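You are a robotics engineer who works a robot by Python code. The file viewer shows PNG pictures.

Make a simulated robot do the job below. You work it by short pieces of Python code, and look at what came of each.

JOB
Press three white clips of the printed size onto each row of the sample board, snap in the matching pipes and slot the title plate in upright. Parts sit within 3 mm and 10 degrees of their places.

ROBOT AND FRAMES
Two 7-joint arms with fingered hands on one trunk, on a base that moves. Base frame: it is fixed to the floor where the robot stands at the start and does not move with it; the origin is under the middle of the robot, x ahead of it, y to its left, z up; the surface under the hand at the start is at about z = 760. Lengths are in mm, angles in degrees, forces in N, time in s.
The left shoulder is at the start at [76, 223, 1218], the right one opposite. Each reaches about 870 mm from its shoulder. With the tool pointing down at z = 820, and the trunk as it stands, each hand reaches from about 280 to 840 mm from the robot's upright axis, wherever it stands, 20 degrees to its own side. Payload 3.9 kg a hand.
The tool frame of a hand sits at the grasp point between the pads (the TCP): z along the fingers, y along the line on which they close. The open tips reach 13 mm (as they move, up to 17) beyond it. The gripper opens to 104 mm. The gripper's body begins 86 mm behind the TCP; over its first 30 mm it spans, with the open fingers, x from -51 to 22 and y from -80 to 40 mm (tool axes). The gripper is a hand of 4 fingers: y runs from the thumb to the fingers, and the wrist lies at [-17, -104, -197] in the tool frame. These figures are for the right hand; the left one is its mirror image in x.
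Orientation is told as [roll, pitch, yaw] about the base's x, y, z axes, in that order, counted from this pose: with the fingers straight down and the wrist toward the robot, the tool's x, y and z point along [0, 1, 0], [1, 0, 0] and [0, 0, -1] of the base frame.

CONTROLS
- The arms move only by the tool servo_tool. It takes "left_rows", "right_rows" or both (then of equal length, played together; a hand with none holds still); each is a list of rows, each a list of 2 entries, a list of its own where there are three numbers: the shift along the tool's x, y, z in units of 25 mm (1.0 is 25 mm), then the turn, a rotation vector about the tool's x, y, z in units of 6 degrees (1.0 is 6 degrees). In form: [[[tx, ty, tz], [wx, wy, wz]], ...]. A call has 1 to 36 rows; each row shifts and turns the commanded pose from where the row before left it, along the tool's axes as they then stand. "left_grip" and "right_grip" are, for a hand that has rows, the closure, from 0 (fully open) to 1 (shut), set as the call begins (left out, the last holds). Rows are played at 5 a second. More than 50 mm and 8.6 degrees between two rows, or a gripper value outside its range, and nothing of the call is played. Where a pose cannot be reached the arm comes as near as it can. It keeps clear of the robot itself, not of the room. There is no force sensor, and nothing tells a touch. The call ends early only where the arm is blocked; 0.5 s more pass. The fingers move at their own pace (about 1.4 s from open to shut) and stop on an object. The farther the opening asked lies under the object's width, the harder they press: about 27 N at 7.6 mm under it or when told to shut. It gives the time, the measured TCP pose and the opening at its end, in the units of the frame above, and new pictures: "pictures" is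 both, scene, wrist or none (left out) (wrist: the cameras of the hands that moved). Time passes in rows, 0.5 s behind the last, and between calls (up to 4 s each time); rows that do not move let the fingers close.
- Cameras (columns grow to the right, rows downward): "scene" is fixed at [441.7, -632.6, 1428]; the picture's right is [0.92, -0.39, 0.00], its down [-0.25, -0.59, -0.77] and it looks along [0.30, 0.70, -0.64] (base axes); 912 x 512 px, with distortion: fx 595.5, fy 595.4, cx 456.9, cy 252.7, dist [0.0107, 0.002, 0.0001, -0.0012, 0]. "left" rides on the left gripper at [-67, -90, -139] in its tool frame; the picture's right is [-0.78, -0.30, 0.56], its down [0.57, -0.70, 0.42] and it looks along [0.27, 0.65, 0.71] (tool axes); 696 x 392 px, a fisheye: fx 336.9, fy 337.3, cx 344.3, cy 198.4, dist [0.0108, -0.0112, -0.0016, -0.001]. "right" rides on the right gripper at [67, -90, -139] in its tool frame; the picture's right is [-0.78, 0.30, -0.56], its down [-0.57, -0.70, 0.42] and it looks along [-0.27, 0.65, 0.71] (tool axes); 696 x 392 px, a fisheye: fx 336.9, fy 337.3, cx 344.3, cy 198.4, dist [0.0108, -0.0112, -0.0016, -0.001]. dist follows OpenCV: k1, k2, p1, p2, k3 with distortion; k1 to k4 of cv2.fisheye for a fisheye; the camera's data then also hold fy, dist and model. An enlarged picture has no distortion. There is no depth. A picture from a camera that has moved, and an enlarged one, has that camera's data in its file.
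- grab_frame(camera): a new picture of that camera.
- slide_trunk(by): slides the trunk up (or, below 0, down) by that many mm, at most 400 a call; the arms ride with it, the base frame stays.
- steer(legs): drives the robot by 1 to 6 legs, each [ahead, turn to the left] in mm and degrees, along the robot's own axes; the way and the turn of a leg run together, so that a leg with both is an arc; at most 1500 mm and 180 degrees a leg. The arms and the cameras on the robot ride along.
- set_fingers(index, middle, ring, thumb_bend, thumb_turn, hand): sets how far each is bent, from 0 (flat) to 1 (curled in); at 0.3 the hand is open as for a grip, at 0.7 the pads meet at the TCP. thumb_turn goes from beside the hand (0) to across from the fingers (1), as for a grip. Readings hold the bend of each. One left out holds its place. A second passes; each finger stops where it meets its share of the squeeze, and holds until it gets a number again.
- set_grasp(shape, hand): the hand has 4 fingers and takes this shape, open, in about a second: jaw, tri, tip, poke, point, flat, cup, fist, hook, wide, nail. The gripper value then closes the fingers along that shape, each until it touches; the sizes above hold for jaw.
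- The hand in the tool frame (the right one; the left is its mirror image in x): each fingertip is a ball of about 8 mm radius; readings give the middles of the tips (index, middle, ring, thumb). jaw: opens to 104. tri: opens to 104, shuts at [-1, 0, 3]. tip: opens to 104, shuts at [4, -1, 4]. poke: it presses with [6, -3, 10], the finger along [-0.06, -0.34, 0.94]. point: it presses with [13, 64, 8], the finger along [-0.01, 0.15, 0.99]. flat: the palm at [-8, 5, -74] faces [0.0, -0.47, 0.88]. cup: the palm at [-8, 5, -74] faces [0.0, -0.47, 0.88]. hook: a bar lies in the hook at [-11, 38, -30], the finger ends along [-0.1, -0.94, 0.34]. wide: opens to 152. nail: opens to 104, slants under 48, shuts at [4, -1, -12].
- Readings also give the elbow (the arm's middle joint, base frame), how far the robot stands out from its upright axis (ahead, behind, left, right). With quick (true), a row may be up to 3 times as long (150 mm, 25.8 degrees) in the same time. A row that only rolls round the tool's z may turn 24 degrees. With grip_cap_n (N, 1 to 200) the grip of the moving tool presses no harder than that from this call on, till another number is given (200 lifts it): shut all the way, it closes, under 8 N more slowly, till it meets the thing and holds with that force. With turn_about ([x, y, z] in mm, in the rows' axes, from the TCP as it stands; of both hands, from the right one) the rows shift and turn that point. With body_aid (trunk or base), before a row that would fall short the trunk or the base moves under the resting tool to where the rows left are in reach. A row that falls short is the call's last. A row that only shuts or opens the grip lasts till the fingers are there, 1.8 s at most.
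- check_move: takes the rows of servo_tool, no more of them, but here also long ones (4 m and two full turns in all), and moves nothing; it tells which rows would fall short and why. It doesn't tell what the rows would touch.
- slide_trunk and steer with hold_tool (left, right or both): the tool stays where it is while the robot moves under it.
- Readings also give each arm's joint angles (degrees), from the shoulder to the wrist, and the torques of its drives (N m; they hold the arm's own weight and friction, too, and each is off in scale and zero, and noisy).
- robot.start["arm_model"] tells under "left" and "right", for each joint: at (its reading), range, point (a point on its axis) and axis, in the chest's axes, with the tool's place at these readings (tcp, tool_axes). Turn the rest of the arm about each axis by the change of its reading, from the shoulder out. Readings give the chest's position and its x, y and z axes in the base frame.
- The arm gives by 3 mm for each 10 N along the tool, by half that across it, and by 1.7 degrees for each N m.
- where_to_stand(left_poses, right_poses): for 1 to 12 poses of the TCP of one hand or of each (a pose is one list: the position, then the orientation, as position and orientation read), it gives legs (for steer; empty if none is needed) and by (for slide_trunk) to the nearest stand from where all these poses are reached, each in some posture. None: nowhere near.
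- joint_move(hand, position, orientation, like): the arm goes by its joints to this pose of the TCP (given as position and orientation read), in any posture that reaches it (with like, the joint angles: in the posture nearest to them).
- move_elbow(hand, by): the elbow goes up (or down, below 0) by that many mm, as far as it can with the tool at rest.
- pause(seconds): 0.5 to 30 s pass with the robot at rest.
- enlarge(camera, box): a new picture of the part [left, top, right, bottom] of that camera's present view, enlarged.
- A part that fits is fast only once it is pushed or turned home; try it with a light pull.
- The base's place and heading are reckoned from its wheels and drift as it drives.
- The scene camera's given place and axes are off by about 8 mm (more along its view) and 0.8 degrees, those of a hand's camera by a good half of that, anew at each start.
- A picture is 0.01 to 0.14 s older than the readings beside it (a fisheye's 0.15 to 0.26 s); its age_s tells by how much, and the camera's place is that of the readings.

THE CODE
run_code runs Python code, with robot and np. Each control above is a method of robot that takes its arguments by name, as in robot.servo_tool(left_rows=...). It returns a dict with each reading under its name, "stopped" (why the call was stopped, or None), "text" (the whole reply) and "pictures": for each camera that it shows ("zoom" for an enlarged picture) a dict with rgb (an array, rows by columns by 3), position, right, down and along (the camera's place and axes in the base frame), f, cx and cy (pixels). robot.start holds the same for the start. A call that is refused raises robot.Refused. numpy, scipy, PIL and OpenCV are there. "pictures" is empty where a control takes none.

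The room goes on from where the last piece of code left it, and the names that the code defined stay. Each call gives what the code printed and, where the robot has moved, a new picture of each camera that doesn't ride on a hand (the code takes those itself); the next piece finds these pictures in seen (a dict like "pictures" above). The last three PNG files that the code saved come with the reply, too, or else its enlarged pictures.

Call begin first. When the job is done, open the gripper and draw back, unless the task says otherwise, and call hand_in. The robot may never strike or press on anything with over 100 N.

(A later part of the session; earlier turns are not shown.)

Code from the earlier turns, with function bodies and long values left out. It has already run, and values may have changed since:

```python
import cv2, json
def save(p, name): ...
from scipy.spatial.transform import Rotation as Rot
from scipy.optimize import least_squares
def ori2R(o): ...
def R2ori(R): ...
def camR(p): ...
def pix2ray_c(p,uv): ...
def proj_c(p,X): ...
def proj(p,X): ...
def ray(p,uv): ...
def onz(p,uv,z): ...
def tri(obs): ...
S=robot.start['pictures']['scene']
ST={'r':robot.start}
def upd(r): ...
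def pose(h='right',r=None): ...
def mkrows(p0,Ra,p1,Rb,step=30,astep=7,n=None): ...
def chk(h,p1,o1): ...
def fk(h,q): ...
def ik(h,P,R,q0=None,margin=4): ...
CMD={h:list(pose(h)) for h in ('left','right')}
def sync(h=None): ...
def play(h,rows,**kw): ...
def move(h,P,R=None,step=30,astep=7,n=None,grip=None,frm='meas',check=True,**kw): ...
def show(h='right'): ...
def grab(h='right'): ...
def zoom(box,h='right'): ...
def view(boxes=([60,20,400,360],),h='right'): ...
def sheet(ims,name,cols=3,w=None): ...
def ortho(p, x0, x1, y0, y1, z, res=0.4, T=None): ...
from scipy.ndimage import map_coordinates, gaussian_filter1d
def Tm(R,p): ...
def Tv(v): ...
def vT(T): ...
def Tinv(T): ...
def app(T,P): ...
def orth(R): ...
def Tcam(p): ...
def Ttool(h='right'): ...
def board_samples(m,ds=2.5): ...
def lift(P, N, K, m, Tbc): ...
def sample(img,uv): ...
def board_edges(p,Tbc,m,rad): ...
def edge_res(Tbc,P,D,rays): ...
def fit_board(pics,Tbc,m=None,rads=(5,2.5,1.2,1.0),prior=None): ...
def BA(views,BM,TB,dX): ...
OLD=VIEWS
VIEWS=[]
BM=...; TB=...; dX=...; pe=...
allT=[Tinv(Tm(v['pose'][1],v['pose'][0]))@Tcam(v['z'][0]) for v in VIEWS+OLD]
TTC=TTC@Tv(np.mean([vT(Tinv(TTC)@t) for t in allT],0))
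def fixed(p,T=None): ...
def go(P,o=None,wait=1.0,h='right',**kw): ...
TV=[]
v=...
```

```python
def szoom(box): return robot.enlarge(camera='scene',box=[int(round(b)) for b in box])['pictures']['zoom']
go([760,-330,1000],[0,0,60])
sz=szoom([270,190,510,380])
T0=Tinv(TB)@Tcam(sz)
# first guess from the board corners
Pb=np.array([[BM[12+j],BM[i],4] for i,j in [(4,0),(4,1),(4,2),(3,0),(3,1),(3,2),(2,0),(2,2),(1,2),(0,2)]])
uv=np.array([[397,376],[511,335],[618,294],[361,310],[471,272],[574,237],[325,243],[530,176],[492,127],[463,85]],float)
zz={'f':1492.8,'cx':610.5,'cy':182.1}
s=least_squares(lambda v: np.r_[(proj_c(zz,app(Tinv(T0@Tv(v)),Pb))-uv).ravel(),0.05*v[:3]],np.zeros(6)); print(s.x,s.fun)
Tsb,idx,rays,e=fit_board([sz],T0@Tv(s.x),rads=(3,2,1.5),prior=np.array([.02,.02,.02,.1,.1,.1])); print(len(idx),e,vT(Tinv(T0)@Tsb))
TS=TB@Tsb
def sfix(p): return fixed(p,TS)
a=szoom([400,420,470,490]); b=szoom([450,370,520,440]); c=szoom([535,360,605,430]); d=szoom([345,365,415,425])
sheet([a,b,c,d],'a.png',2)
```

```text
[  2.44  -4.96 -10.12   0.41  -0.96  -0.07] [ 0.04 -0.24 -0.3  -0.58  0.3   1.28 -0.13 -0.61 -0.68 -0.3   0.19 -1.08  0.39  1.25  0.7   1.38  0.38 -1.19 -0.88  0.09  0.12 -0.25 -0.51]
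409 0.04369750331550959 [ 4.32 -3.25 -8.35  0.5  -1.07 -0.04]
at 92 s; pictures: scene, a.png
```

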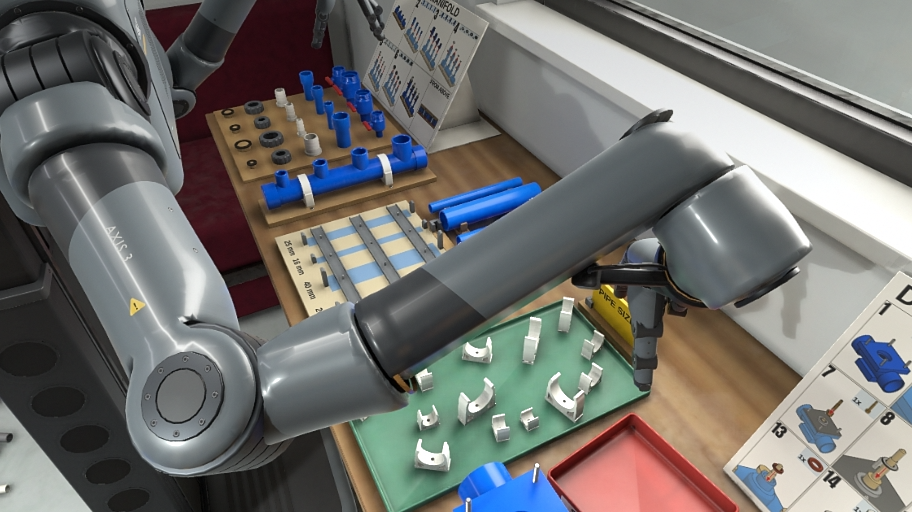

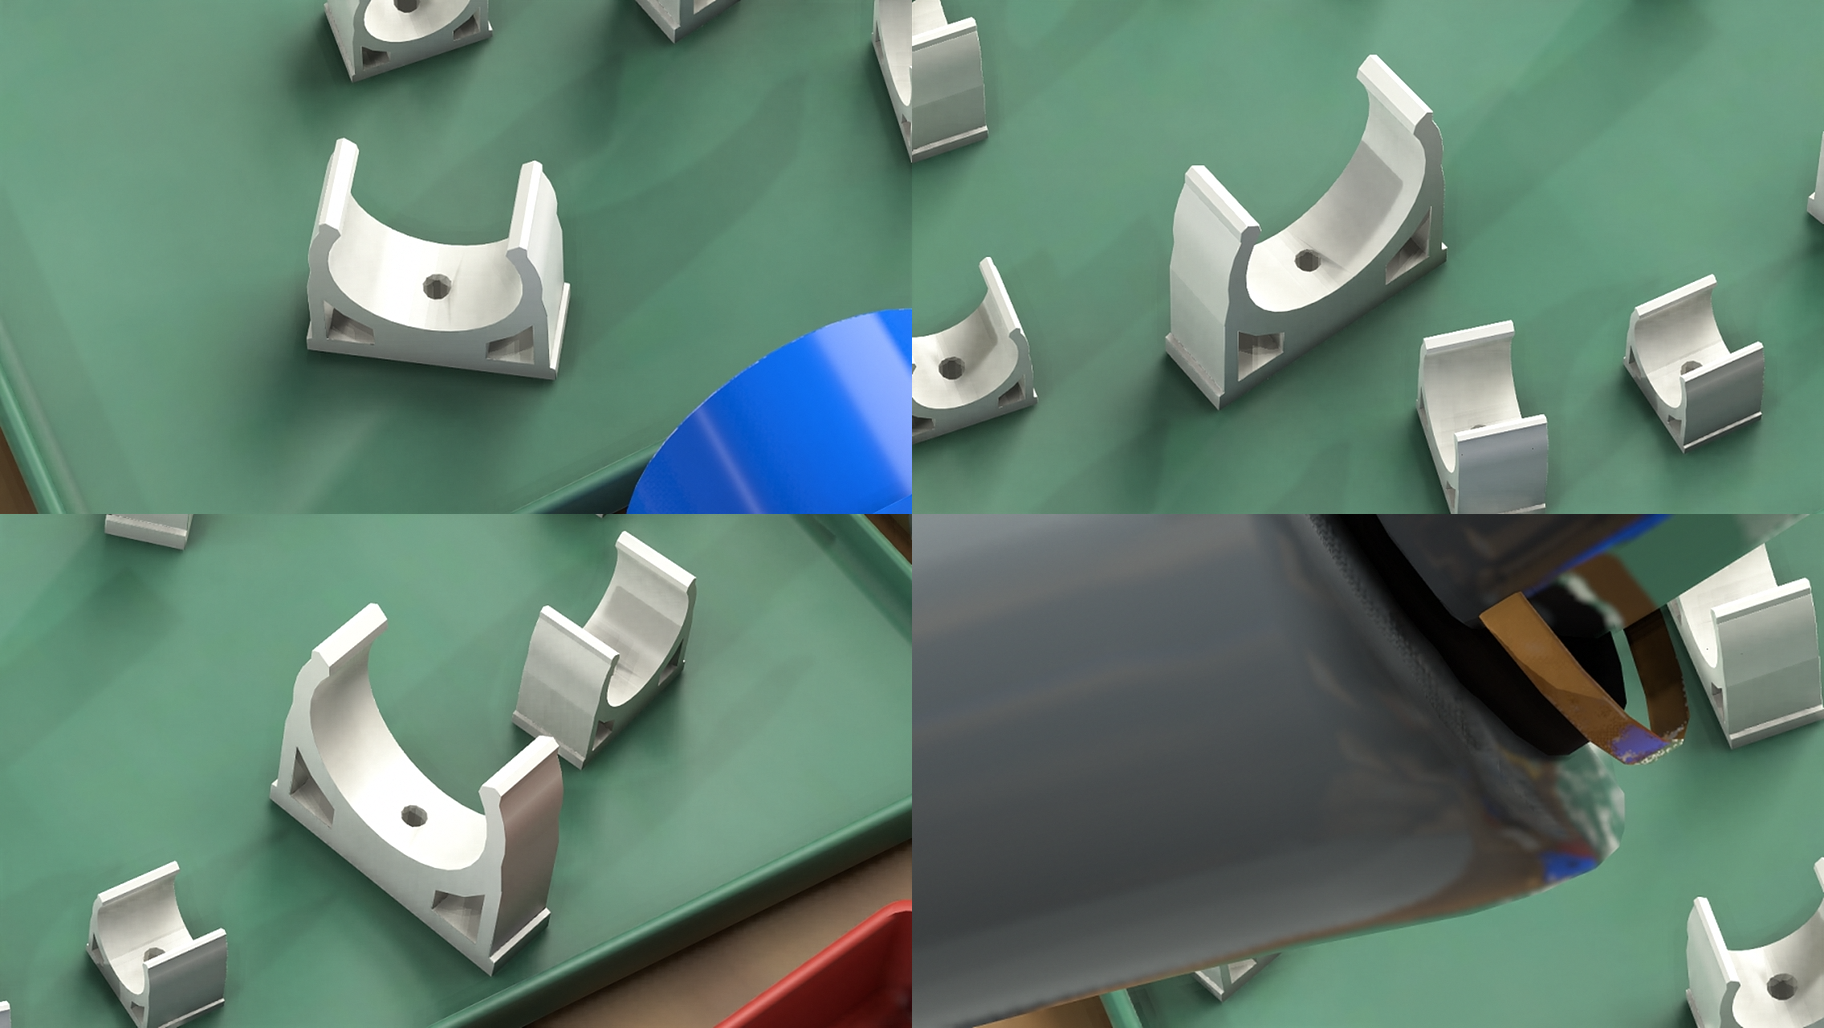

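```python
H0={'A':[(0,146,495),(1,144,506),(2,150,491)],'B':[(0,412,460),(1,410,465),(2,416,457)],'C':[(1,407,549),(2,413,540)],'D':[(0,323,573),(1,322,587),(2,329,569)],
'E':[(0,172,674),(1,170,682),(2,175,671)],'F':[(0,308,707)],'G':[(0,426,741),(1,424,751)],'H':[(0,152,759)],'I':[(0,131,832)],'J':[(0,210,854)],
'K':[(1,121,189),(2,127,172)],'L':[(1,258,174)],'M':[(2,367,235)],'N':[(1,181,343),(2,187,323)],'O':[(1,402,356),(2,410,337)]}
SZ=dict(K=32,L=25,M=25,N=40,O=40,A=32,B=16,C=20,D=40,E=25,F=20,G=32,H=16,I=16,J=20)
TP=[fixed(v['z'][0]) for v in TV]
for k,o in H0.items():
    obs=[(TP[i],proj(TP[i],[930-v*.5,-40-u*.5,763])[0]) for i,u,v in o]
    if k=='G': obs.append((sfix(a),[437,286]))
    if k=='D': obs.append((sfix(b),[1307-912,260]))
    if k=='F': obs.append((sfix(b),[951-912,368]))
    if k=='O': obs.append((sfix(c),[414,816-514]))
    if len(obs)>1: X,e=tri(obs); print(k,SZ[k],X,np.round(e,2))
    else: print(k,SZ[k],onz(*obs[0],768))
for z in (760,762,764): print(onz(sfix(a),[[307,349],[555,379]],z), onz(sfix(c),[[271,800-514],[492,975-514],[549,926-514]],z))
```

```text
A 32 [ 680.77 -116.88  775.31] [0.53 0.81 0.71]
B 16 [ 698.91 -245.47  769.89] [0.52 1.01 0.95]
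C 20 [ 658.49 -243.76  771.48] [0.85 0.85]
D 40 [ 642.74 -202.43  778.11] [0.24 0.63 0.88 0.61]
E 25 [ 594.3  -128.47  772.28] [0.54 0.78 0.64]
F 20 [ 577.11 -194.41  771.01] [0.53 0.53]
G 32 [ 561.79 -251.26  774.42] [0.7  0.55 0.49]
H 16 [[ 551.56 -117.6   768.  ]]
I 16 [[ 515.61 -107.25  768.  ]]
J 20 [[ 504.78 -146.16  768.  ]]
K 32 [ 833.16 -106.24  776.89] [0.65 0.65]
L 25 [[ 842.1  -169.79  768.  ]]
M 25 [[ 809.   -222.76  768.  ]]
N 40 [ 759.62 -135.42  779.26] [0.46 0.46]
O 40 [ 753.02 -240.82  778.1 ] [0.81 0.91 0.7 ]
[[ 539.81 -244.9   760.  ]
 [ 576.41 -266.09  760.  ]] [[ 738.02 -216.52  760.  ]
 [ 756.21 -265.39  760.  ]
 [ 771.11 -260.37  760.  ]]
[[ 539.53 -246.06  762.  ]
 [ 576.02 -267.19  762.  ]] [[ 737.15 -217.77  762.  ]
 [ 755.28 -266.49  762.  ]
 [ 770.14 -261.49  762.  ]]
[[ 539.25 -247.23  764.  ]
 [ 575.62 -268.29  764.  ]] [[ 736.28 -219.01  764.  ]
 [ 754.36 -267.6   764.  ]
 [ 769.18 -262.61  764.  ]]
at 92 s; pictures: none, as the robot has not moved
```

```python
def face(p,A,B,h=50,res=0.1,grid=5):
    A=np.array(A);B=np.array(B); c=(A+B)/2; u=(B-A)/np.linalg.norm(B-A)
    us=np.arange(-30,30,res); zs=np.arange(h-3,-3,-res); Z,U=np.meshgrid(zs,us,indexing='ij')
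    P=c+U.reshape(-1,1)*u+Z.reshape(-1,1)*np.array([0,0,1.]); uv=proj(p,P).reshape(U.shape+(2,)).astype(np.float32)
    im=cv2.remap(p['rgb'],uv[...,0],uv[...,1],cv2.INTER_CUBIC).copy()
    for g in range(-30,31,grid):
        for zz_ in range(0,h,grid): cv2.circle(im,(int(round((g+30)/res)),int(round((h-3-zz_)/res))),2,(255,0,0),-1)
    print('width',np.linalg.norm(B-A)); return im
go([720,100,1000],[0,0,30])
e=szoom([345,365,415,425]); f=szoom([395,385,465,440]); g=szoom([560,320,630,400])
ims=[face(sfix(a),*onz(sfix(a),[[307,349],[555,379]],763)),face(sfix(c),*onz(sfix(c),[[271,800-514],[492,975-514]],763))]
sheet(ims,'a.png',2); sheet([e,f,g],'b.png',2)
```

```text
width 42.09592983042275
width 51.91580430723412
at 97 s; pictures: scene, a.png, b.png
```

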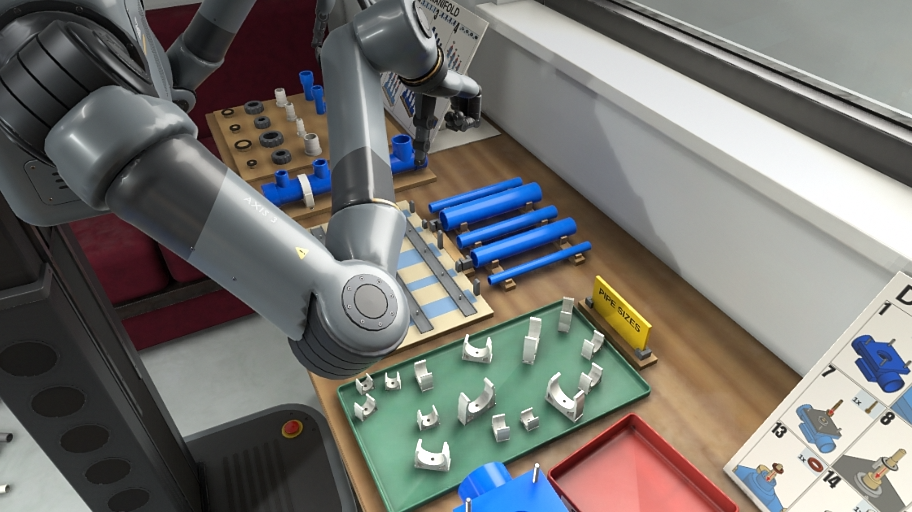

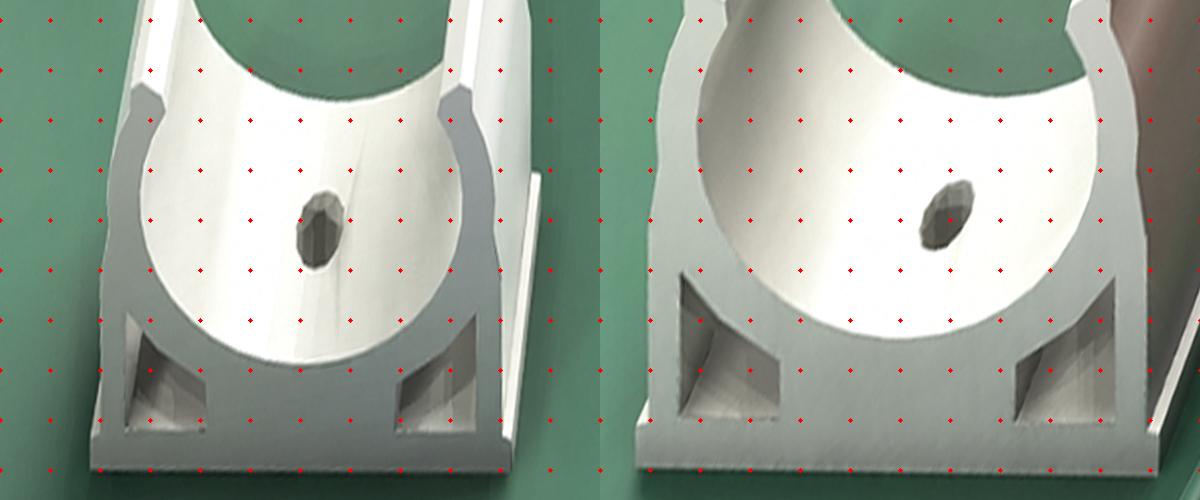

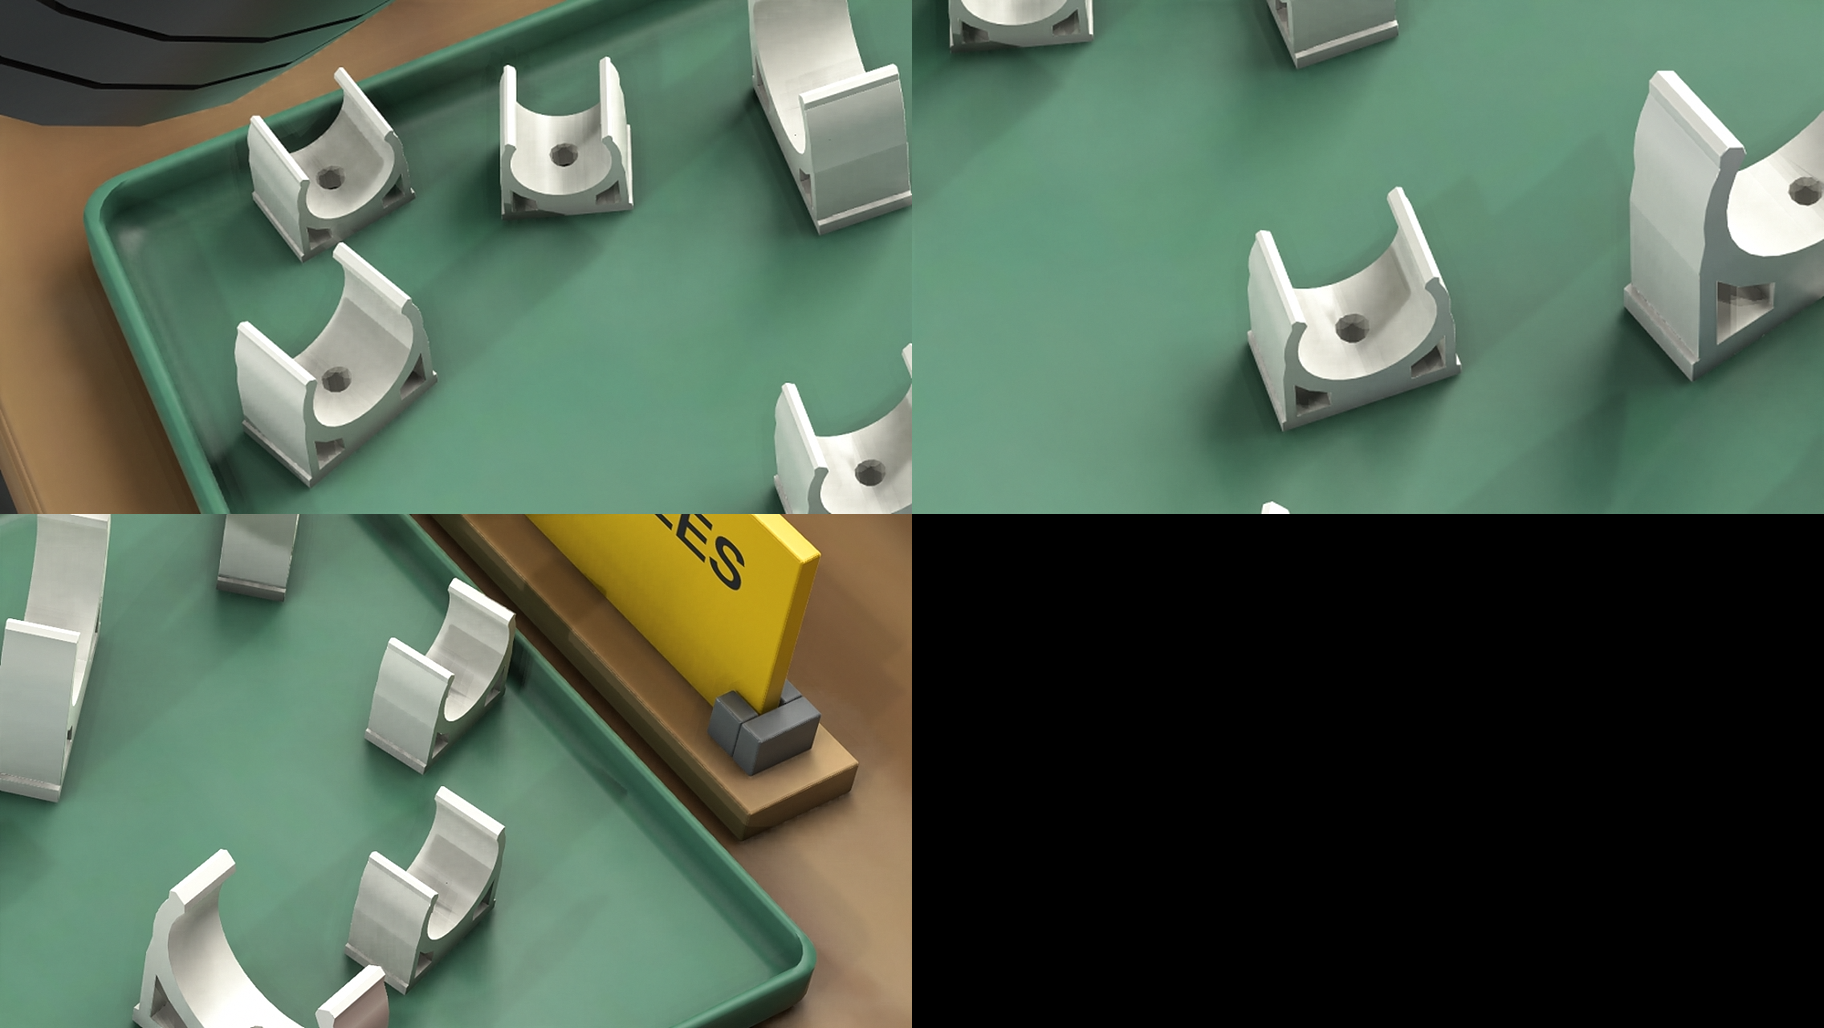

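```python
TH=15.8
def clip_prof(D):
    s=D/32.
    o=[(21.05,0),(21.05,3.0),(20.2,3.6),(19.9,20),(19.3,25.5),(19.4,27.5),(18.6,32),(17.0,36),(17.0,37.8),(15.7,38.7),(14.3,37.9),(13.6,35.5)]
    arc=[(16*np.cos(t),26.5+16*np.sin(t)) for t in np.radians(np.arange(25,-90,-11.5))]
    r=np.array(o+arc); full=np.vstack([r,[[0,10.5]],r[::-1]*[-1,1]])*s
    w=np.array([(9.6,3.8),(17.4,3.8),(17.4,15.7),(13.5,11.6),(9.6,8.8)])*s
    return full,[w,w*[-1,1]]
_CM={}
def clip_model(D):
    # clip frame: x along the pipe, y across, z up, origin in the middle of the foot
    if D in _CM: return _CM[D]
    pr,ws=clip_prof(D); g=np.zeros((600,700),np.uint8)
    tp=lambda q: np.round(np.c_[q[:,0]*10+350,q[:,1]*10+20]*16).astype(np.int32)
    cv2.fillPoly(g,[tp(pr)],1,shift=4)
    for w in ws: cv2.fillPoly(g,[tp(w)],0,shift=4)
    g=cv2.erode(g,np.ones((5,5),np.uint8))
    P=[];Dr=[];Kd=[];N1=[];N2=[]; ds=0.5+D/60
    for kk,poly in enumerate([pr]+ws):
        for i in range(len(poly)):
            a_,b_=poly[i],poly[(i+1)%len(poly)]; L=np.linalg.norm(b_-a_); d=(b_-a_)/L; n=max(1,int(L/ds))
            for f in (np.arange(n)+.5)/n:
                q=a_+f*(b_-a_)
                for s in (1,-1): P.append([s*TH/2,q[0],q[1]]); Dr.append([0,d[0],d[1]]); Kd.append(0); N1.append([0,0,0]); N2.append([0,0,0])
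    for i in range(len(pr)):
        d0=pr[i]-pr[i-1]; d1=pr[(i+1)%len(pr)]-pr[i]; d0/=np.linalg.norm(d0); d1/=np.linalg.norm(d1)
        for x in np.arange(-TH/2+1,TH/2-.9,ds):
            P.append([x,pr[i,0],pr[i,1]]); Dr.append([1,0,0]); Kd.append(1); N1.append([0,d0[1],-d0[0]]); N2.append([0,d1[1],-d1[0]])
    for t in np.radians(np.arange(0,360,15)):
        y=2.25*np.sin(t); P.append([2.25*np.cos(t),y,26.5*D/32-np.sqrt(D*D/4-y*y)]); Dr.append([-np.sin(t),np.cos(t),0]); Kd.append(2); N1.append([0,0,0]); N2.append([0,0,0])
    _CM[D]=dict(P=np.array(P),D=np.array(Dr,float),K=np.array(Kd),N1=np.array(N1,float),N2=np.array(N2,float),g=g); return _CM[D]
def clip_visible(M,c):
    V=c-M['P']; V/=np.linalg.norm(V,axis=1)[:,None]
    ts=np.arange(0.4,60,0.3); Q=M['P'][:,None]+ts[None,:,None]*V[:,None]
    iy=np.clip(np.round(Q[...,1]*10+350).astype(int),0,699); iz=np.clip(np.round(Q[...,2]*10+20).astype(int),0,599)
    hit=((M['g'][iz,iy]>0)&(abs(Q[...,0])<TH/2-.1)).any(1)
    sil=((M['N1']*V).sum(1)*(M['N2']*V).sum(1))<0
    return (~hit)&((M['K']!=1)|sil)
def img_edges(p,Tco,P,Dr,rad,thr=12):
    # Tco: object in the camera frame; search along the picture normal, rad in mm
    Pc=app(Tco,P); Dc=Dr@Tco[:3,:3].T; n=np.cross(Pc,Dc); n/=np.linalg.norm(n,axis=1)[:,None]
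    pxmm=p['f']/np.median(Pc[:,2]); st=0.5/pxmm; m=int(rad/st)+4; ts=np.arange(-m,m+1)*st
    acc=0
    for o in (-1,0,1):
        Q=Pc[:,None]+ts[None,:,None]*n[:,None]+Dc[:,None]*o/pxmm
        acc=acc+sample(p['f32'],proj_c(p,Q.reshape(-1,3)).reshape(len(P),len(ts),2))/3
    g=np.linalg.norm(gaussian_filter1d(acc,1.5,axis=1,order=1),axis=2)*2
    lm=(g[:,1:-1]>=g[:,:-2])&(g[:,1:-1]>g[:,2:]); sc=np.zeros_like(g); sc[:,1:-1]=np.where(lm,np.minimum(g[:,1:-1],45),0)
    sc[:,:4]=0; sc[:,-4:]=0; sc[g<thr]=0; sc*=np.exp(-0.5*(ts/(rad*0.8))**2)[None]
    j=sc.argmax(1); ii=np.arange(len(P)); ok=sc[ii,j]>0; j=np.clip(j,4,len(ts)-5)
    br=np.maximum(acc[ii,j-4].min(-1),acc[ii,j+4].min(-1)); ok&=(br>85)&(acc.sum(-1).min(1)>3)
    a_,b_,c_=g[ii,j-1],g[ii,j],g[ii,j+1]; t=ts[j]+st*np.clip(0.5*(a_-c_)/np.minimum(a_-2*b_+c_,-1e-6),-1,1)
    R=Pc+t[:,None]*n; return ok,R/np.linalg.norm(R,axis=1)[:,None]
def fit_clip(obs,D,T0,sig,rads=(3,2,1.2,.8,.5,.4)):
    # obs: list of (picture, camera pose in the frame of T0); sig: prior sigmas in the clip frame
    M=clip_model(D); x=np.zeros(6); sig=np.array(sig,float)
    for p,_ in obs:
        if 'f32' not in p: p['f32']=p['rgb'].astype(np.float32)
    for rad in rads:
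        T=T0@Tv(x); dat=[]; nv=0
        for p,Tc in obs:
            Tco=Tinv(Tc)@T; vis=clip_visible(M,Tinv(Tco)[:3,3]); P=M['P'][vis]; Dr=M['D'][vis]; nv+=len(P)
            ok,R=img_edges(p,Tco,P,Dr,rad); dat.append((Tc,P[ok],Dr[ok],R[ok],np.linalg.norm(Tco[:3,3])))
        def f(v):
            Ti=Tinv(T0@Tv(v))
            return np.concatenate([edge_res(Ti@Tc,P,Dr,R)*d/1000 for Tc,P,Dr,R,d in dat])
        fs=max(rad/4,0.1)
        def ff(v):
            r=f(v); return np.r_[np.sign(r)*np.sqrt(np.log1p((r/fs)**2))*0.35,v/sig]
        x=least_squares(ff,x).x
    r=f(x); return T0@Tv(x),int((abs(r)<0.2).sum()),nv
def draw_clip(p,Tc,D,T,im=None,col=(255,0,0)):
    M=clip_model(D); Tco=Tinv(Tc)@T; vis=clip_visible(M,Tinv(Tco)[:3,3]); im=p['rgb'].copy() if im is None else im
    for u,v in proj_c(p,app(Tco,M['P'][vis])): cv2.circle(im,(int(round(u*8)),int(round(v*8))),8,col,-1,cv2.LINE_AA,3)
    return im
def Tz(x,y,z,yaw): return Tm(Rot.from_euler('z',yaw,degrees=True).as_matrix(),[x,y,z])
# angle = direction of the pinch (clip y axis) from the base x axis
G0=dict(A=(680.8,-116.9,-34),B=(698.9,-245.5,90),C=(658.5,-243.8,85),D=(642.7,-202.4,12),E=(594.3,-128.5,90),F=(577.1,-194.4,0),G=(561.8,-251.3,-30),H=(551.5,-118,-20),I=(515.6,-108,13),J=(504.8,-147,25),K=(833.2,-106.2,47),L=(841,-170,22),M=(808,-223,15),N=(759.6,-135.4,45),O=(753,-240.8,-70))
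SZ1=[szoom(b_) for b_ in ([340,345,480,480],[440,325,580,460],[510,285,640,430])]
allobs=[(p,Tcam(p)) for p in TP]+[(p,TS) for p in SZ1]
CL={}
for k,(x,y,an) in G0.items():
    T0=Tz(x,y,763,an-90); ob=[]
    for p,Tc in allobs:
        u,v=proj_c(p,app(Tinv(Tc),[x,y,775]))[0]
        if 25<u<p['rgb'].shape[1]-25 and 25<v<p['rgb'].shape[0]-25: ob.append((p,Tc))
    T,n,nv=fit_clip(ob,SZ[k],T0,[3,3,3,.05,.05,10]); CL[k]=T; print(k,SZ[k],vT(T),n,nv)
ims=[]
for p,Tc in allobs:
    im=p['rgb'].copy()
    for k in CL: draw_clip(p,Tc,SZ[k],CL[k],im)
    ims.append(im)
sheet(ims[:3],'a.png',3); sheet(ims[3:],'b.png',2)
```

```text
A 32 [ 680.58 -115.5   763.47   -0.02    0.01 -123.23] 1166 2574
B 16 [ 698.79 -245.    762.09    0.01   -0.      2.66] 478 1676
C 20 [ 657.61 -243.3   762.01    0.02   -0.01   -9.74] 428 1746
D 40 [ 642.51 -201.65  764.06   -0.03    0.02  -75.35] 948 2535
E 25 [ 594.04 -127.28  763.53   -0.01    0.     -0.04] 650 1631
F 20 [ 576.84 -193.81  764.06   -0.01    0.03  -91.5 ] 731 1399
G 32 [ 561.27 -251.36  764.93   -0.01    0.01 -120.17] 474 840
H 16 [ 552.1  -116.6   763.48    0.      0.01 -106.6 ] 557 1028
I 16 [ 515.72 -106.99  764.5    -0.      0.01  -75.  ] 413 959
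J 20 [ 505.94 -146.47  764.83   -0.01    0.01  -64.57] 350 664
K 32 [ 832.24 -107.08  766.67    0.01    0.03  -37.34] 425 1136
L 25 [ 839.26 -172.26  766.17    0.01   -0.01  -66.07] 536 1283
M 25 [ 805.5  -221.92  763.76    0.01   -0.01  -70.1 ] 321 1356
N 40 [ 759.67 -133.91  763.24   -0.01   -0.02  -38.66] 670 1568
O 40 [ 752.94 -239.87  763.34    0.03   -0.   -160.01] 828 1691
at 97 s; pictures: b.png
```

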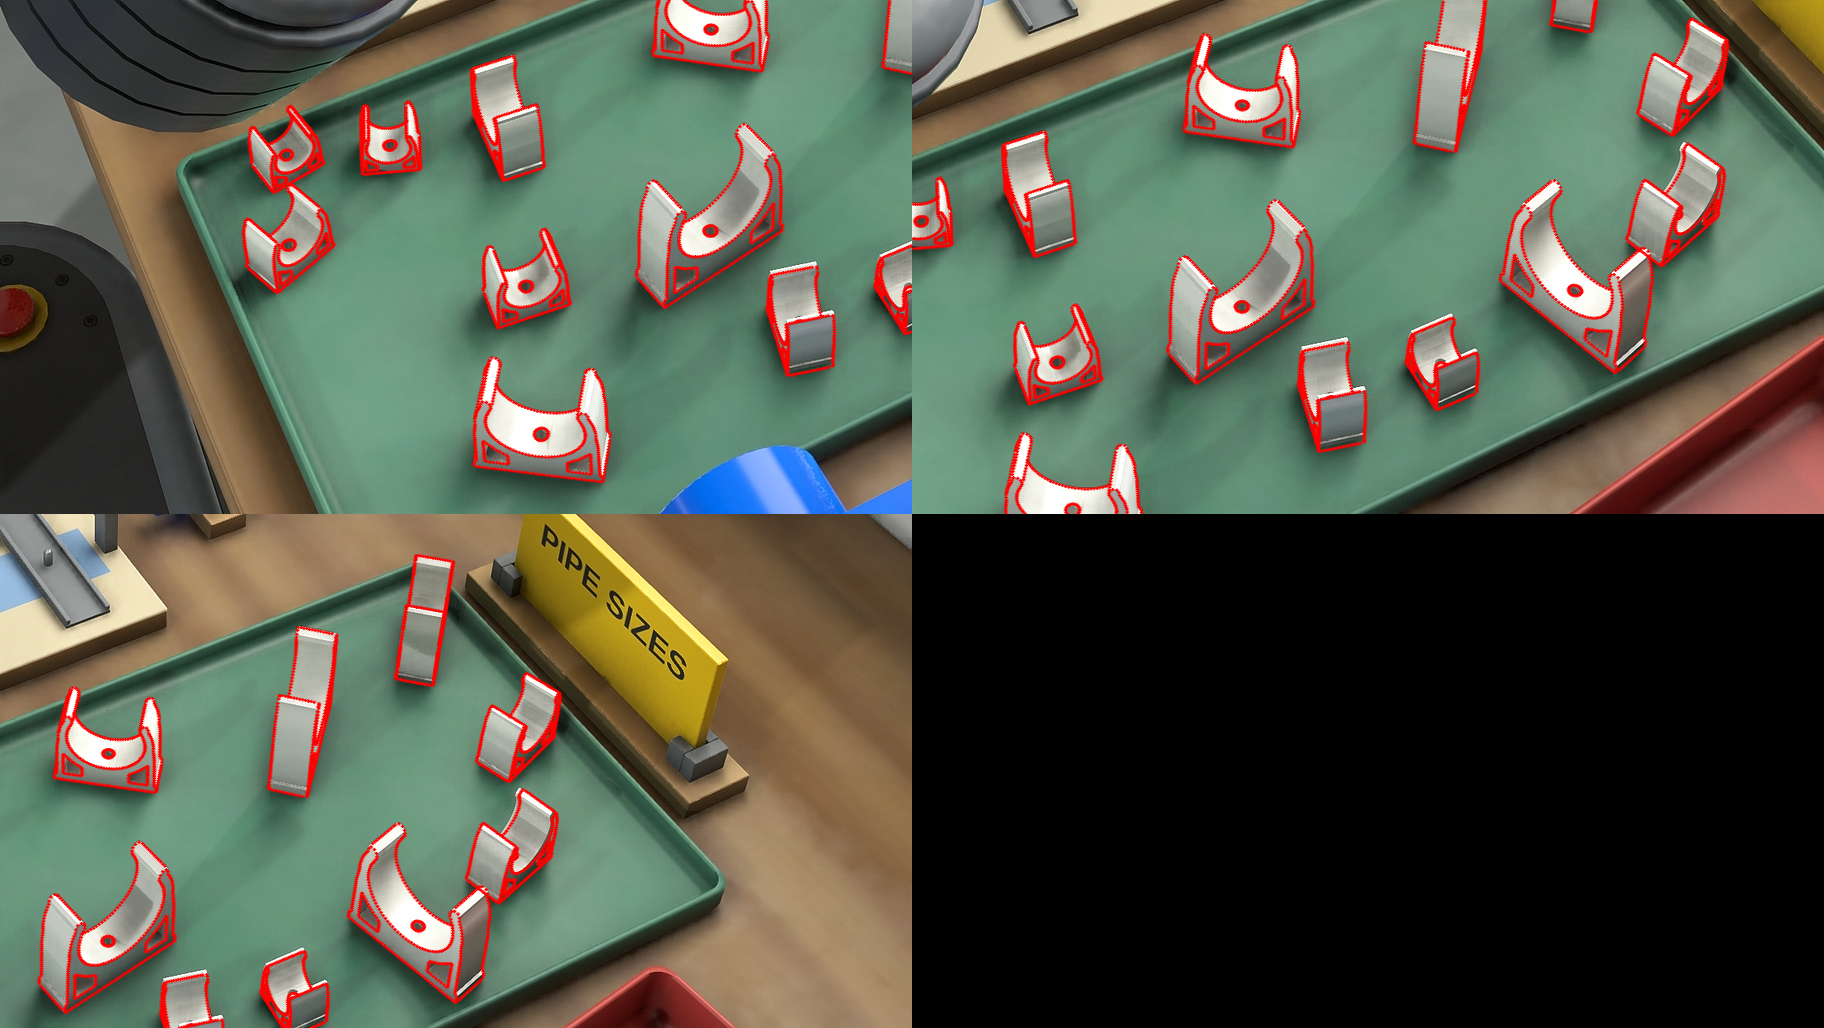

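```python
for k in CL:
    v=vT(CL[k]); T0=Tz(v[0],v[1],763.5,v[5]); ob=[]
    for p in SZ1:
        u,w=proj_c(p,app(Tinv(TS),[v[0],v[1],775]))[0]
        if 25<u<887 and 25<w<490: ob.append((p,TS))
    T,n,nv=fit_clip(ob,SZ[k],T0,[3,3,.01,.01,.01,10]); CL[k]=T; print(k,SZ[k],vT(T)[[0,1,5]],n,nv)
Z=[[0,0,0],[0,0,0]]
def grip(g,h='right',n=1,**kw):
    r=upd(robot.servo_tool(**{h+'_rows':[Z]*n,h+'_grip':g},**kw)); return r
go([680,0,930],[0,0,60])
GT=[]
for g in (0,0.2,0.35,0.5,0.6,0.7,0.8,0.9,1.0):
    r=grip(g); upd(robot.pause(seconds=.5)); r=ST['r']; GT.append((g,r['right_gripper_width'],r['right_fingertips'])); print(GT[-1])
    if g==0.7: p1=zoom([270,160,450,392]); s1=szoom([400,130,520,250])
sheet([p1,s1],'a.png',2)
```

```text
A 32 [ 680.56 -115.53 -123.27] 916 1278
B 16 [ 698.62 -244.36    3.92] 356 552
C 20 [ 657.68 -242.53   -8.82] 360 574
D 40 [ 642.63 -201.3   -75.36] 734 1212
E 25 [ 594.04 -127.16    0.06] 361 602
F 20 [ 576.93 -193.44  -91.52] 491 740
G 32 [ 561.5  -250.53 -120.13] 336 421
H 16 [ 552.08 -116.49 -106.75] 344 412
I 16 [ 515.84 -106.18  -75.16] 250 353
J 20 [ 506.05 -145.39  -64.43] 235 311
K 32 [ 831.38 -107.82  -37.99] 203 350
L 25 [ 840.84 -170.41  -66.08] 381 614
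M 25 [ 805.14 -221.21  -67.35] 407 612
N 40 [ 759.51 -134.08  -38.61] 428 736
O 40 [ 752.81 -239.94 -159.97] 627 816
(0, 98.2, [[11.8, 58.5, 3.0], [-10.7, -2.8, -45.5], [-30.6, -7.8, -53.9], [0.3, -60.8, 1.2]])
(0.2, 84.6, [[11.4, 47.6, 5.3], [-10.8, -2.4, -45.9], [-29.9, -6.7, -54.5], [0.1, -50.6, 2.8]])
(0.35, 66.8, [[10.6, 39.1, 5.0], [-10.8, -2.4, -45.9], [-29.9, -6.7, -54.5], [0.4, -42.1, 2.8]])
(0.5, 49.7, [[10.1, 31.7, 4.6], [-10.8, -2.4, -45.9], [-29.9, -6.7, -54.5], [-0.9, -33.7, 2.3]])
(0.6, 39.3, [[9.5, 26.9, 5.1], [-11.0, -3.0, -46.9], [-29.9, -6.7, -54.5], [-0.6, -30.2, 1.8]])
(0.7, 30.1, [[9.4, 23.3, 4.2], [-11.5, -4.3, -45.8], [-29.9, -6.7, -54.5], [0.1, -23.7, 2.1]])
(0.8, 20.2, [[7.8, 16.5, 4.1], [-11.3, -3.1, -46.3], [-29.9, -6.7, -54.5], [0.0, -18.9, 2.8]])
(0.9, 8.2, [[7.8, 12.1, 5.0], [-11.3, -3.1, -46.3], [-29.9, -6.7, -54.5], [0.6, -14.3, 3.7]])
(1.0, 0.2, [[5.9, -11.1, -3.2], [-11.3, -2.4, -51.5], [-29.1, -7.0, -61.1], [-4.8, 4.7, -2.1]])
at 112 s; pictures: scene, a.png
```

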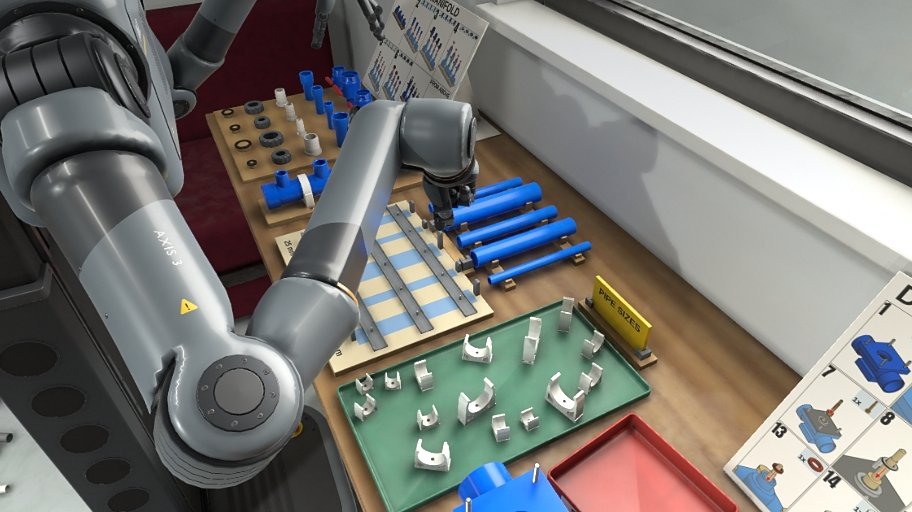

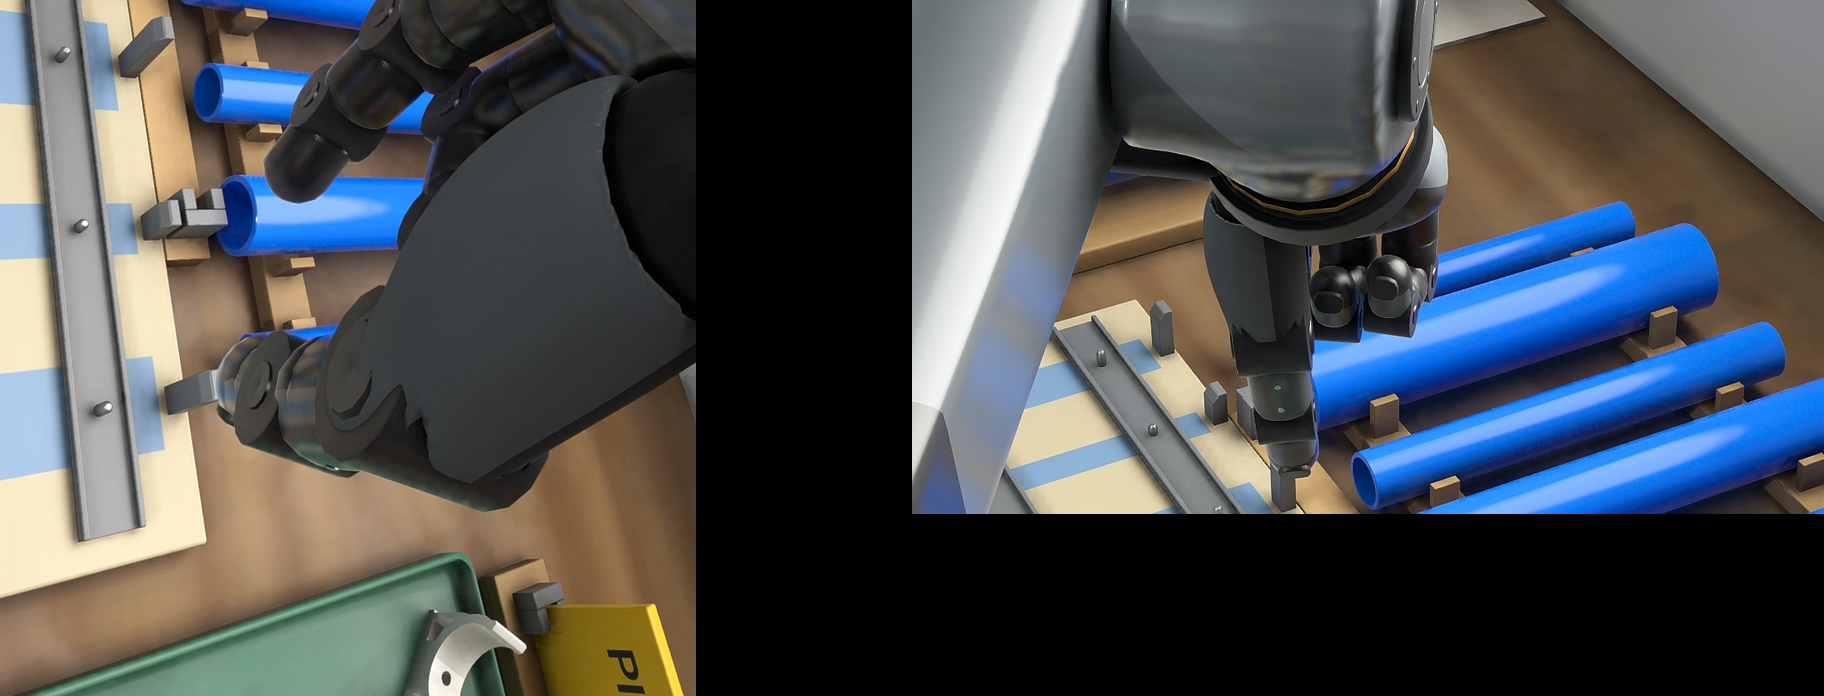

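```python
grip(0.65)
go([720,-150,930],[0,0,-20])
Tt=Ttool(); uv=proj(sfix(S),Tt[:3,3])[0]; print(uv)
s1=szoom([uv[0]-90,uv[1]-100,uv[0]+90,uv[1]+25])
ys=np.arange(-120,100,.25); zs=np.arange(-130,30,.25); Zg,Yg=np.meshgrid(zs,ys,indexing='ij')
P=app(Tt,np.c_[np.full(Yg.size,3.),Yg.ravel(),Zg.ravel()]); m=proj(sfix(s1),P).reshape(Yg.shape+(2,)).astype(np.float32)
im=cv2.remap(s1['rgb'],m[...,0],m[...,1],cv2.INTER_LINEAR).copy()
for y in range(-120,100,10):
    for z_ in range(-130,30,10): cv2.circle(im,(int((y+120)*4),int((z_+130)*4)),3 if (y==0 or z_==0) else 1,(255,0,0),-1)
sheet([s1,im],'a.png',2); print(ST['r']['right_fingertips'])
p=fixed(grab()); save(p,'b.png'); V1=p
```

```text
[516.06 281.35]
[[8.8, 24.6, 3.7], [-11.1, -3.2, -45.8], [-30.0, -7.1, -54.1], [-0.4, -26.7, 3.0]]
at 117 s; pictures: scene, a.png, b.png
```

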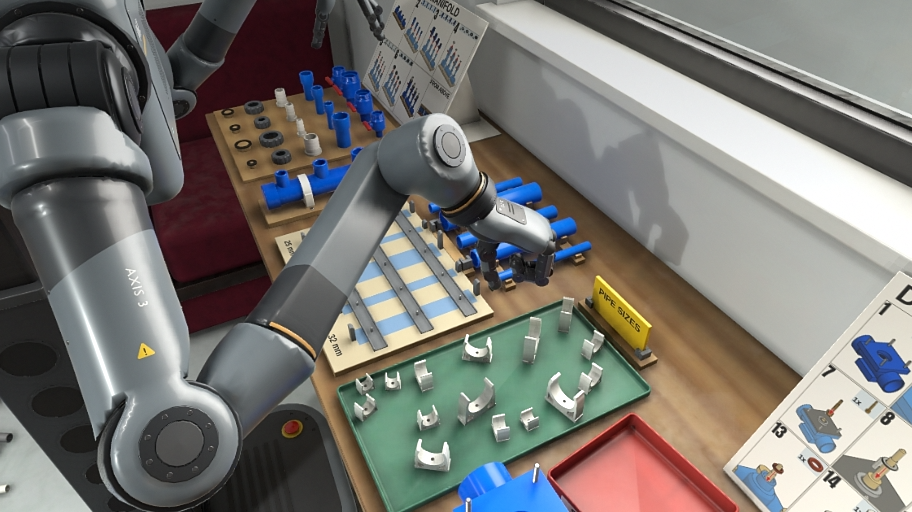

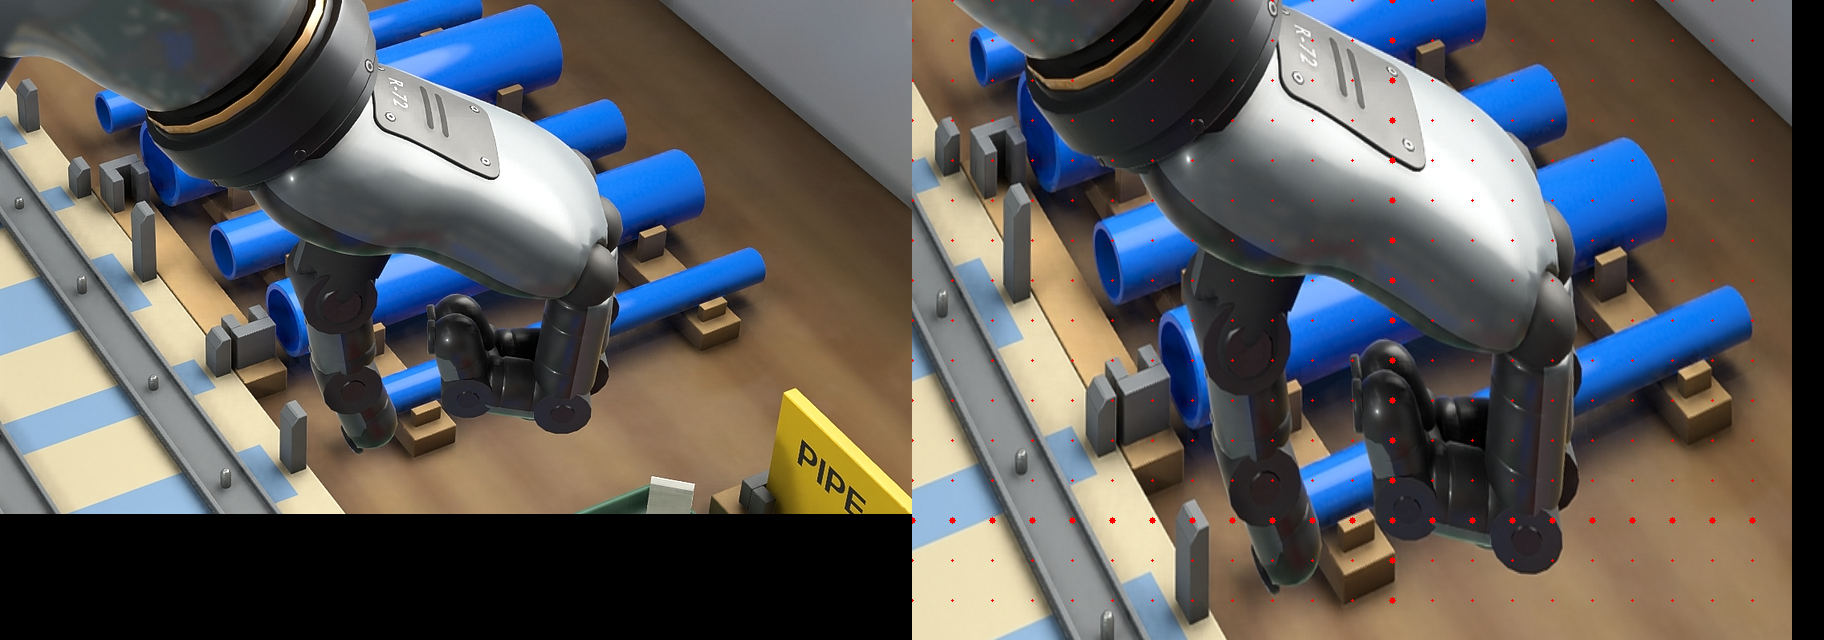

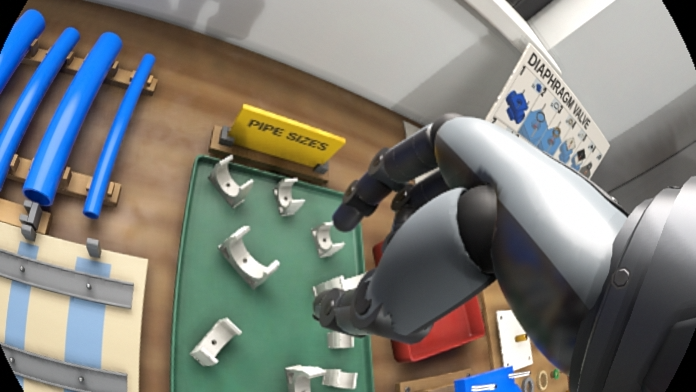

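```python
Pp=np.array([720,-120,950.]); xv=Pp-TS[:3,3]; xv/=np.linalg.norm(xv); yv=np.cross(xv,[0,0,1.]); yv/=np.linalg.norm(yv); Rs=np.array([xv,yv,np.cross(xv,yv)]).T; print(R2ori(Rs))
go(Pp,Rs)
def sideview():
    Tt=Ttool(); uv=proj(sfix(S),Tt[:3,3])[0]
    s1=szoom([uv[0]-80,uv[1]-90,uv[0]+80,uv[1]+25])
    ys=np.arange(-80,80,.2); zs=np.arange(-100,20,.2); Zg,Yg=np.meshgrid(zs,ys,indexing='ij')
    P=app(Tt,np.c_[np.full(Yg.size,-5.),Yg.ravel(),Zg.ravel()]); m=proj(sfix(s1),P).reshape(Yg.shape+(2,)).astype(np.float32)
    im=cv2.remap(s1['rgb'],m[...,0],m[...,1],cv2.INTER_LINEAR); im=(255*(im/255.)**0.7).astype(np.uint8)
    for y in range(-80,80,10):
        for z_ in range(-100,20,10): cv2.circle(im,(int((y+80)*5),int((z_+100)*5)),3 if (y==0 or z_==0) else 1,(255,0,0),-1)
    return im
i1=sideview(); print(ST['r']['right_fingertips'])
grip(0.4); upd(robot.pause(seconds=.5)); i2=sideview()
sheet([i1,i2],'a.png',2)
```

```text
[-39.61   0.   -28.04]
[[8.8, 24.6, 3.7], [-10.8, -2.0, -45.1], [-30.0, -7.1, -54.1], [-0.4, -26.7, 3.0]]
at 122 s; pictures: scene, a.png
```

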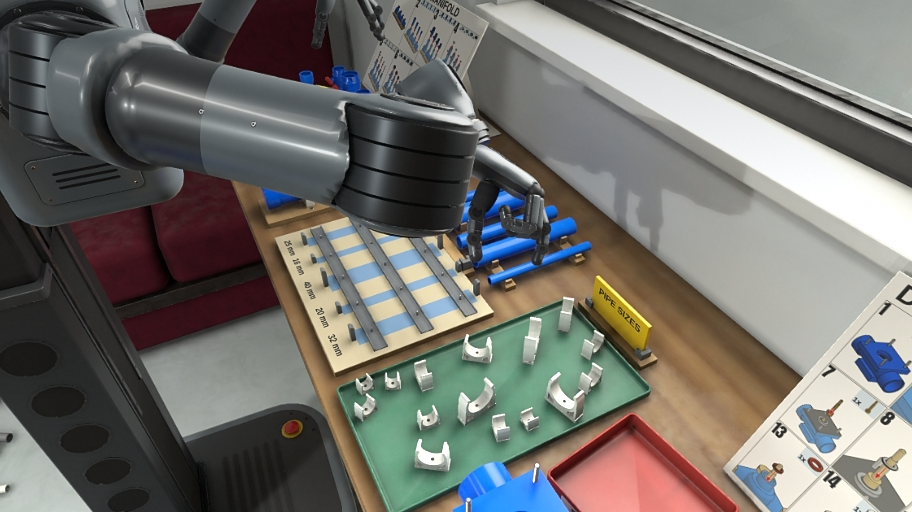

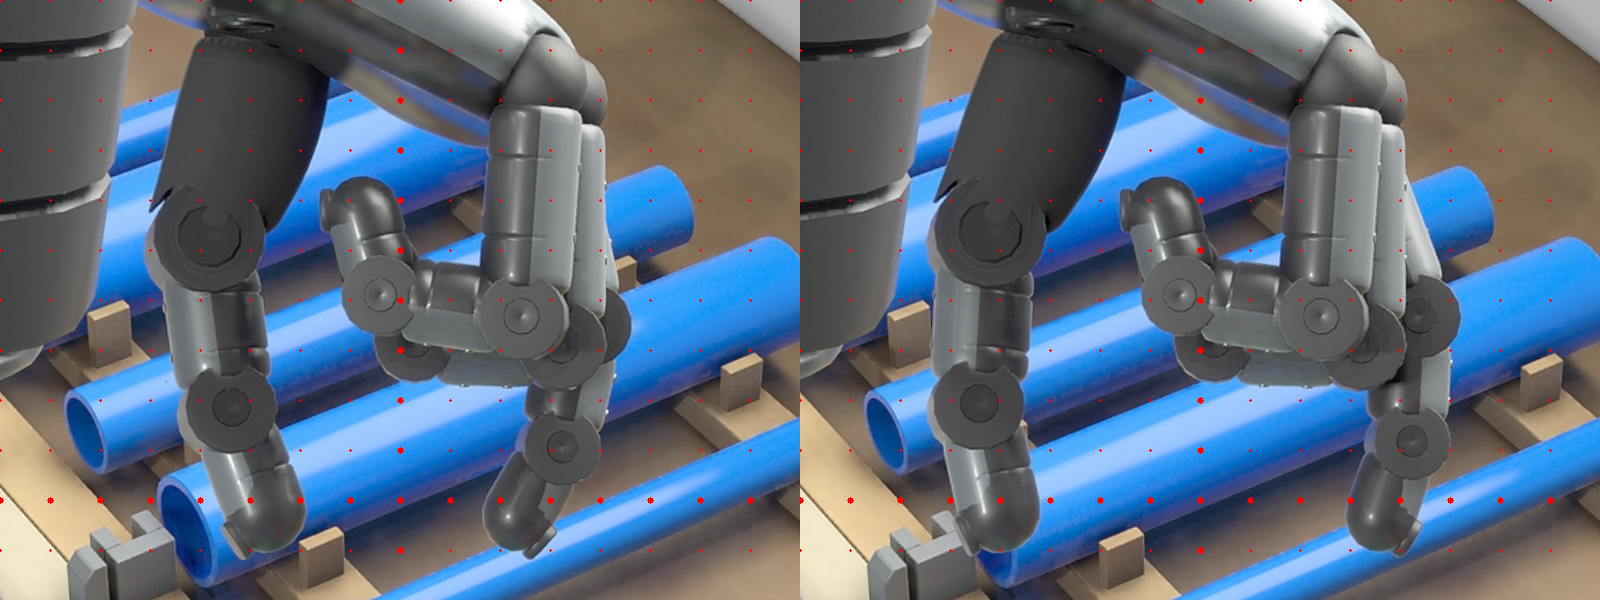

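```python
go([640,-170,930],[0,0,-20])
p=fixed(grab()); V2=p
z2=fixed(zoom([200,150,560,392]))
Sf=sfix(robot.grab_frame(camera='scene')['pictures']['scene'])
TBp=(TB[:3,3],TB[:3,:3])
def oo(p,z,res=.5,box=(-170,310,-460,-190)):
    im=ortho(p,*box,z,res,TBp).copy()
    for x in range(int(np.ceil(box[0]/20))*20,box[1],20):
        for y in range(int(np.ceil(box[2]/20))*20,box[3],20): cv2.circle(im,(int((box[3]-y)/res),int((box[1]-x)/res)),3 if (x%100==0 and y%100==0) else 1,(255,0,0),-1)
    return im
sheet([oo(sfix(S),1),oo(TP[0],1),oo(TP[1],1)],'a.png',3)
save(p,'b.png')
```

```text
Traceback (most recent call last):
  File "code24", line 2, in <module>
    go([640,-170,930],[0,0,-20])
    ~~^^^^^^^^^^^^^^^^^^^^^^^^^^
  File "code16", line 9, in go
    r=move(h,P,o,frm='cmd',**kw)
  File "code7", line 22, in move
    raise RuntimeError(t)
RuntimeError: right hand would fall short: row 4 (row 4: joint 4 at its end (1 is at the shoulder); short by 14.0 mm and 6.0 degrees; another posture of the arm reaches the last pose; with body_aid the robot looks for a place from which the rows are in reach)
right fingertips at the last pose, as now bent (base frame): [[677.0, -174.0, 925.0], [631.0, -180.0, 974.0], [621.0, -196.0, 983.0], [601.0, -157.0, 926.0]]
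at 122 s; pictures: scene
```

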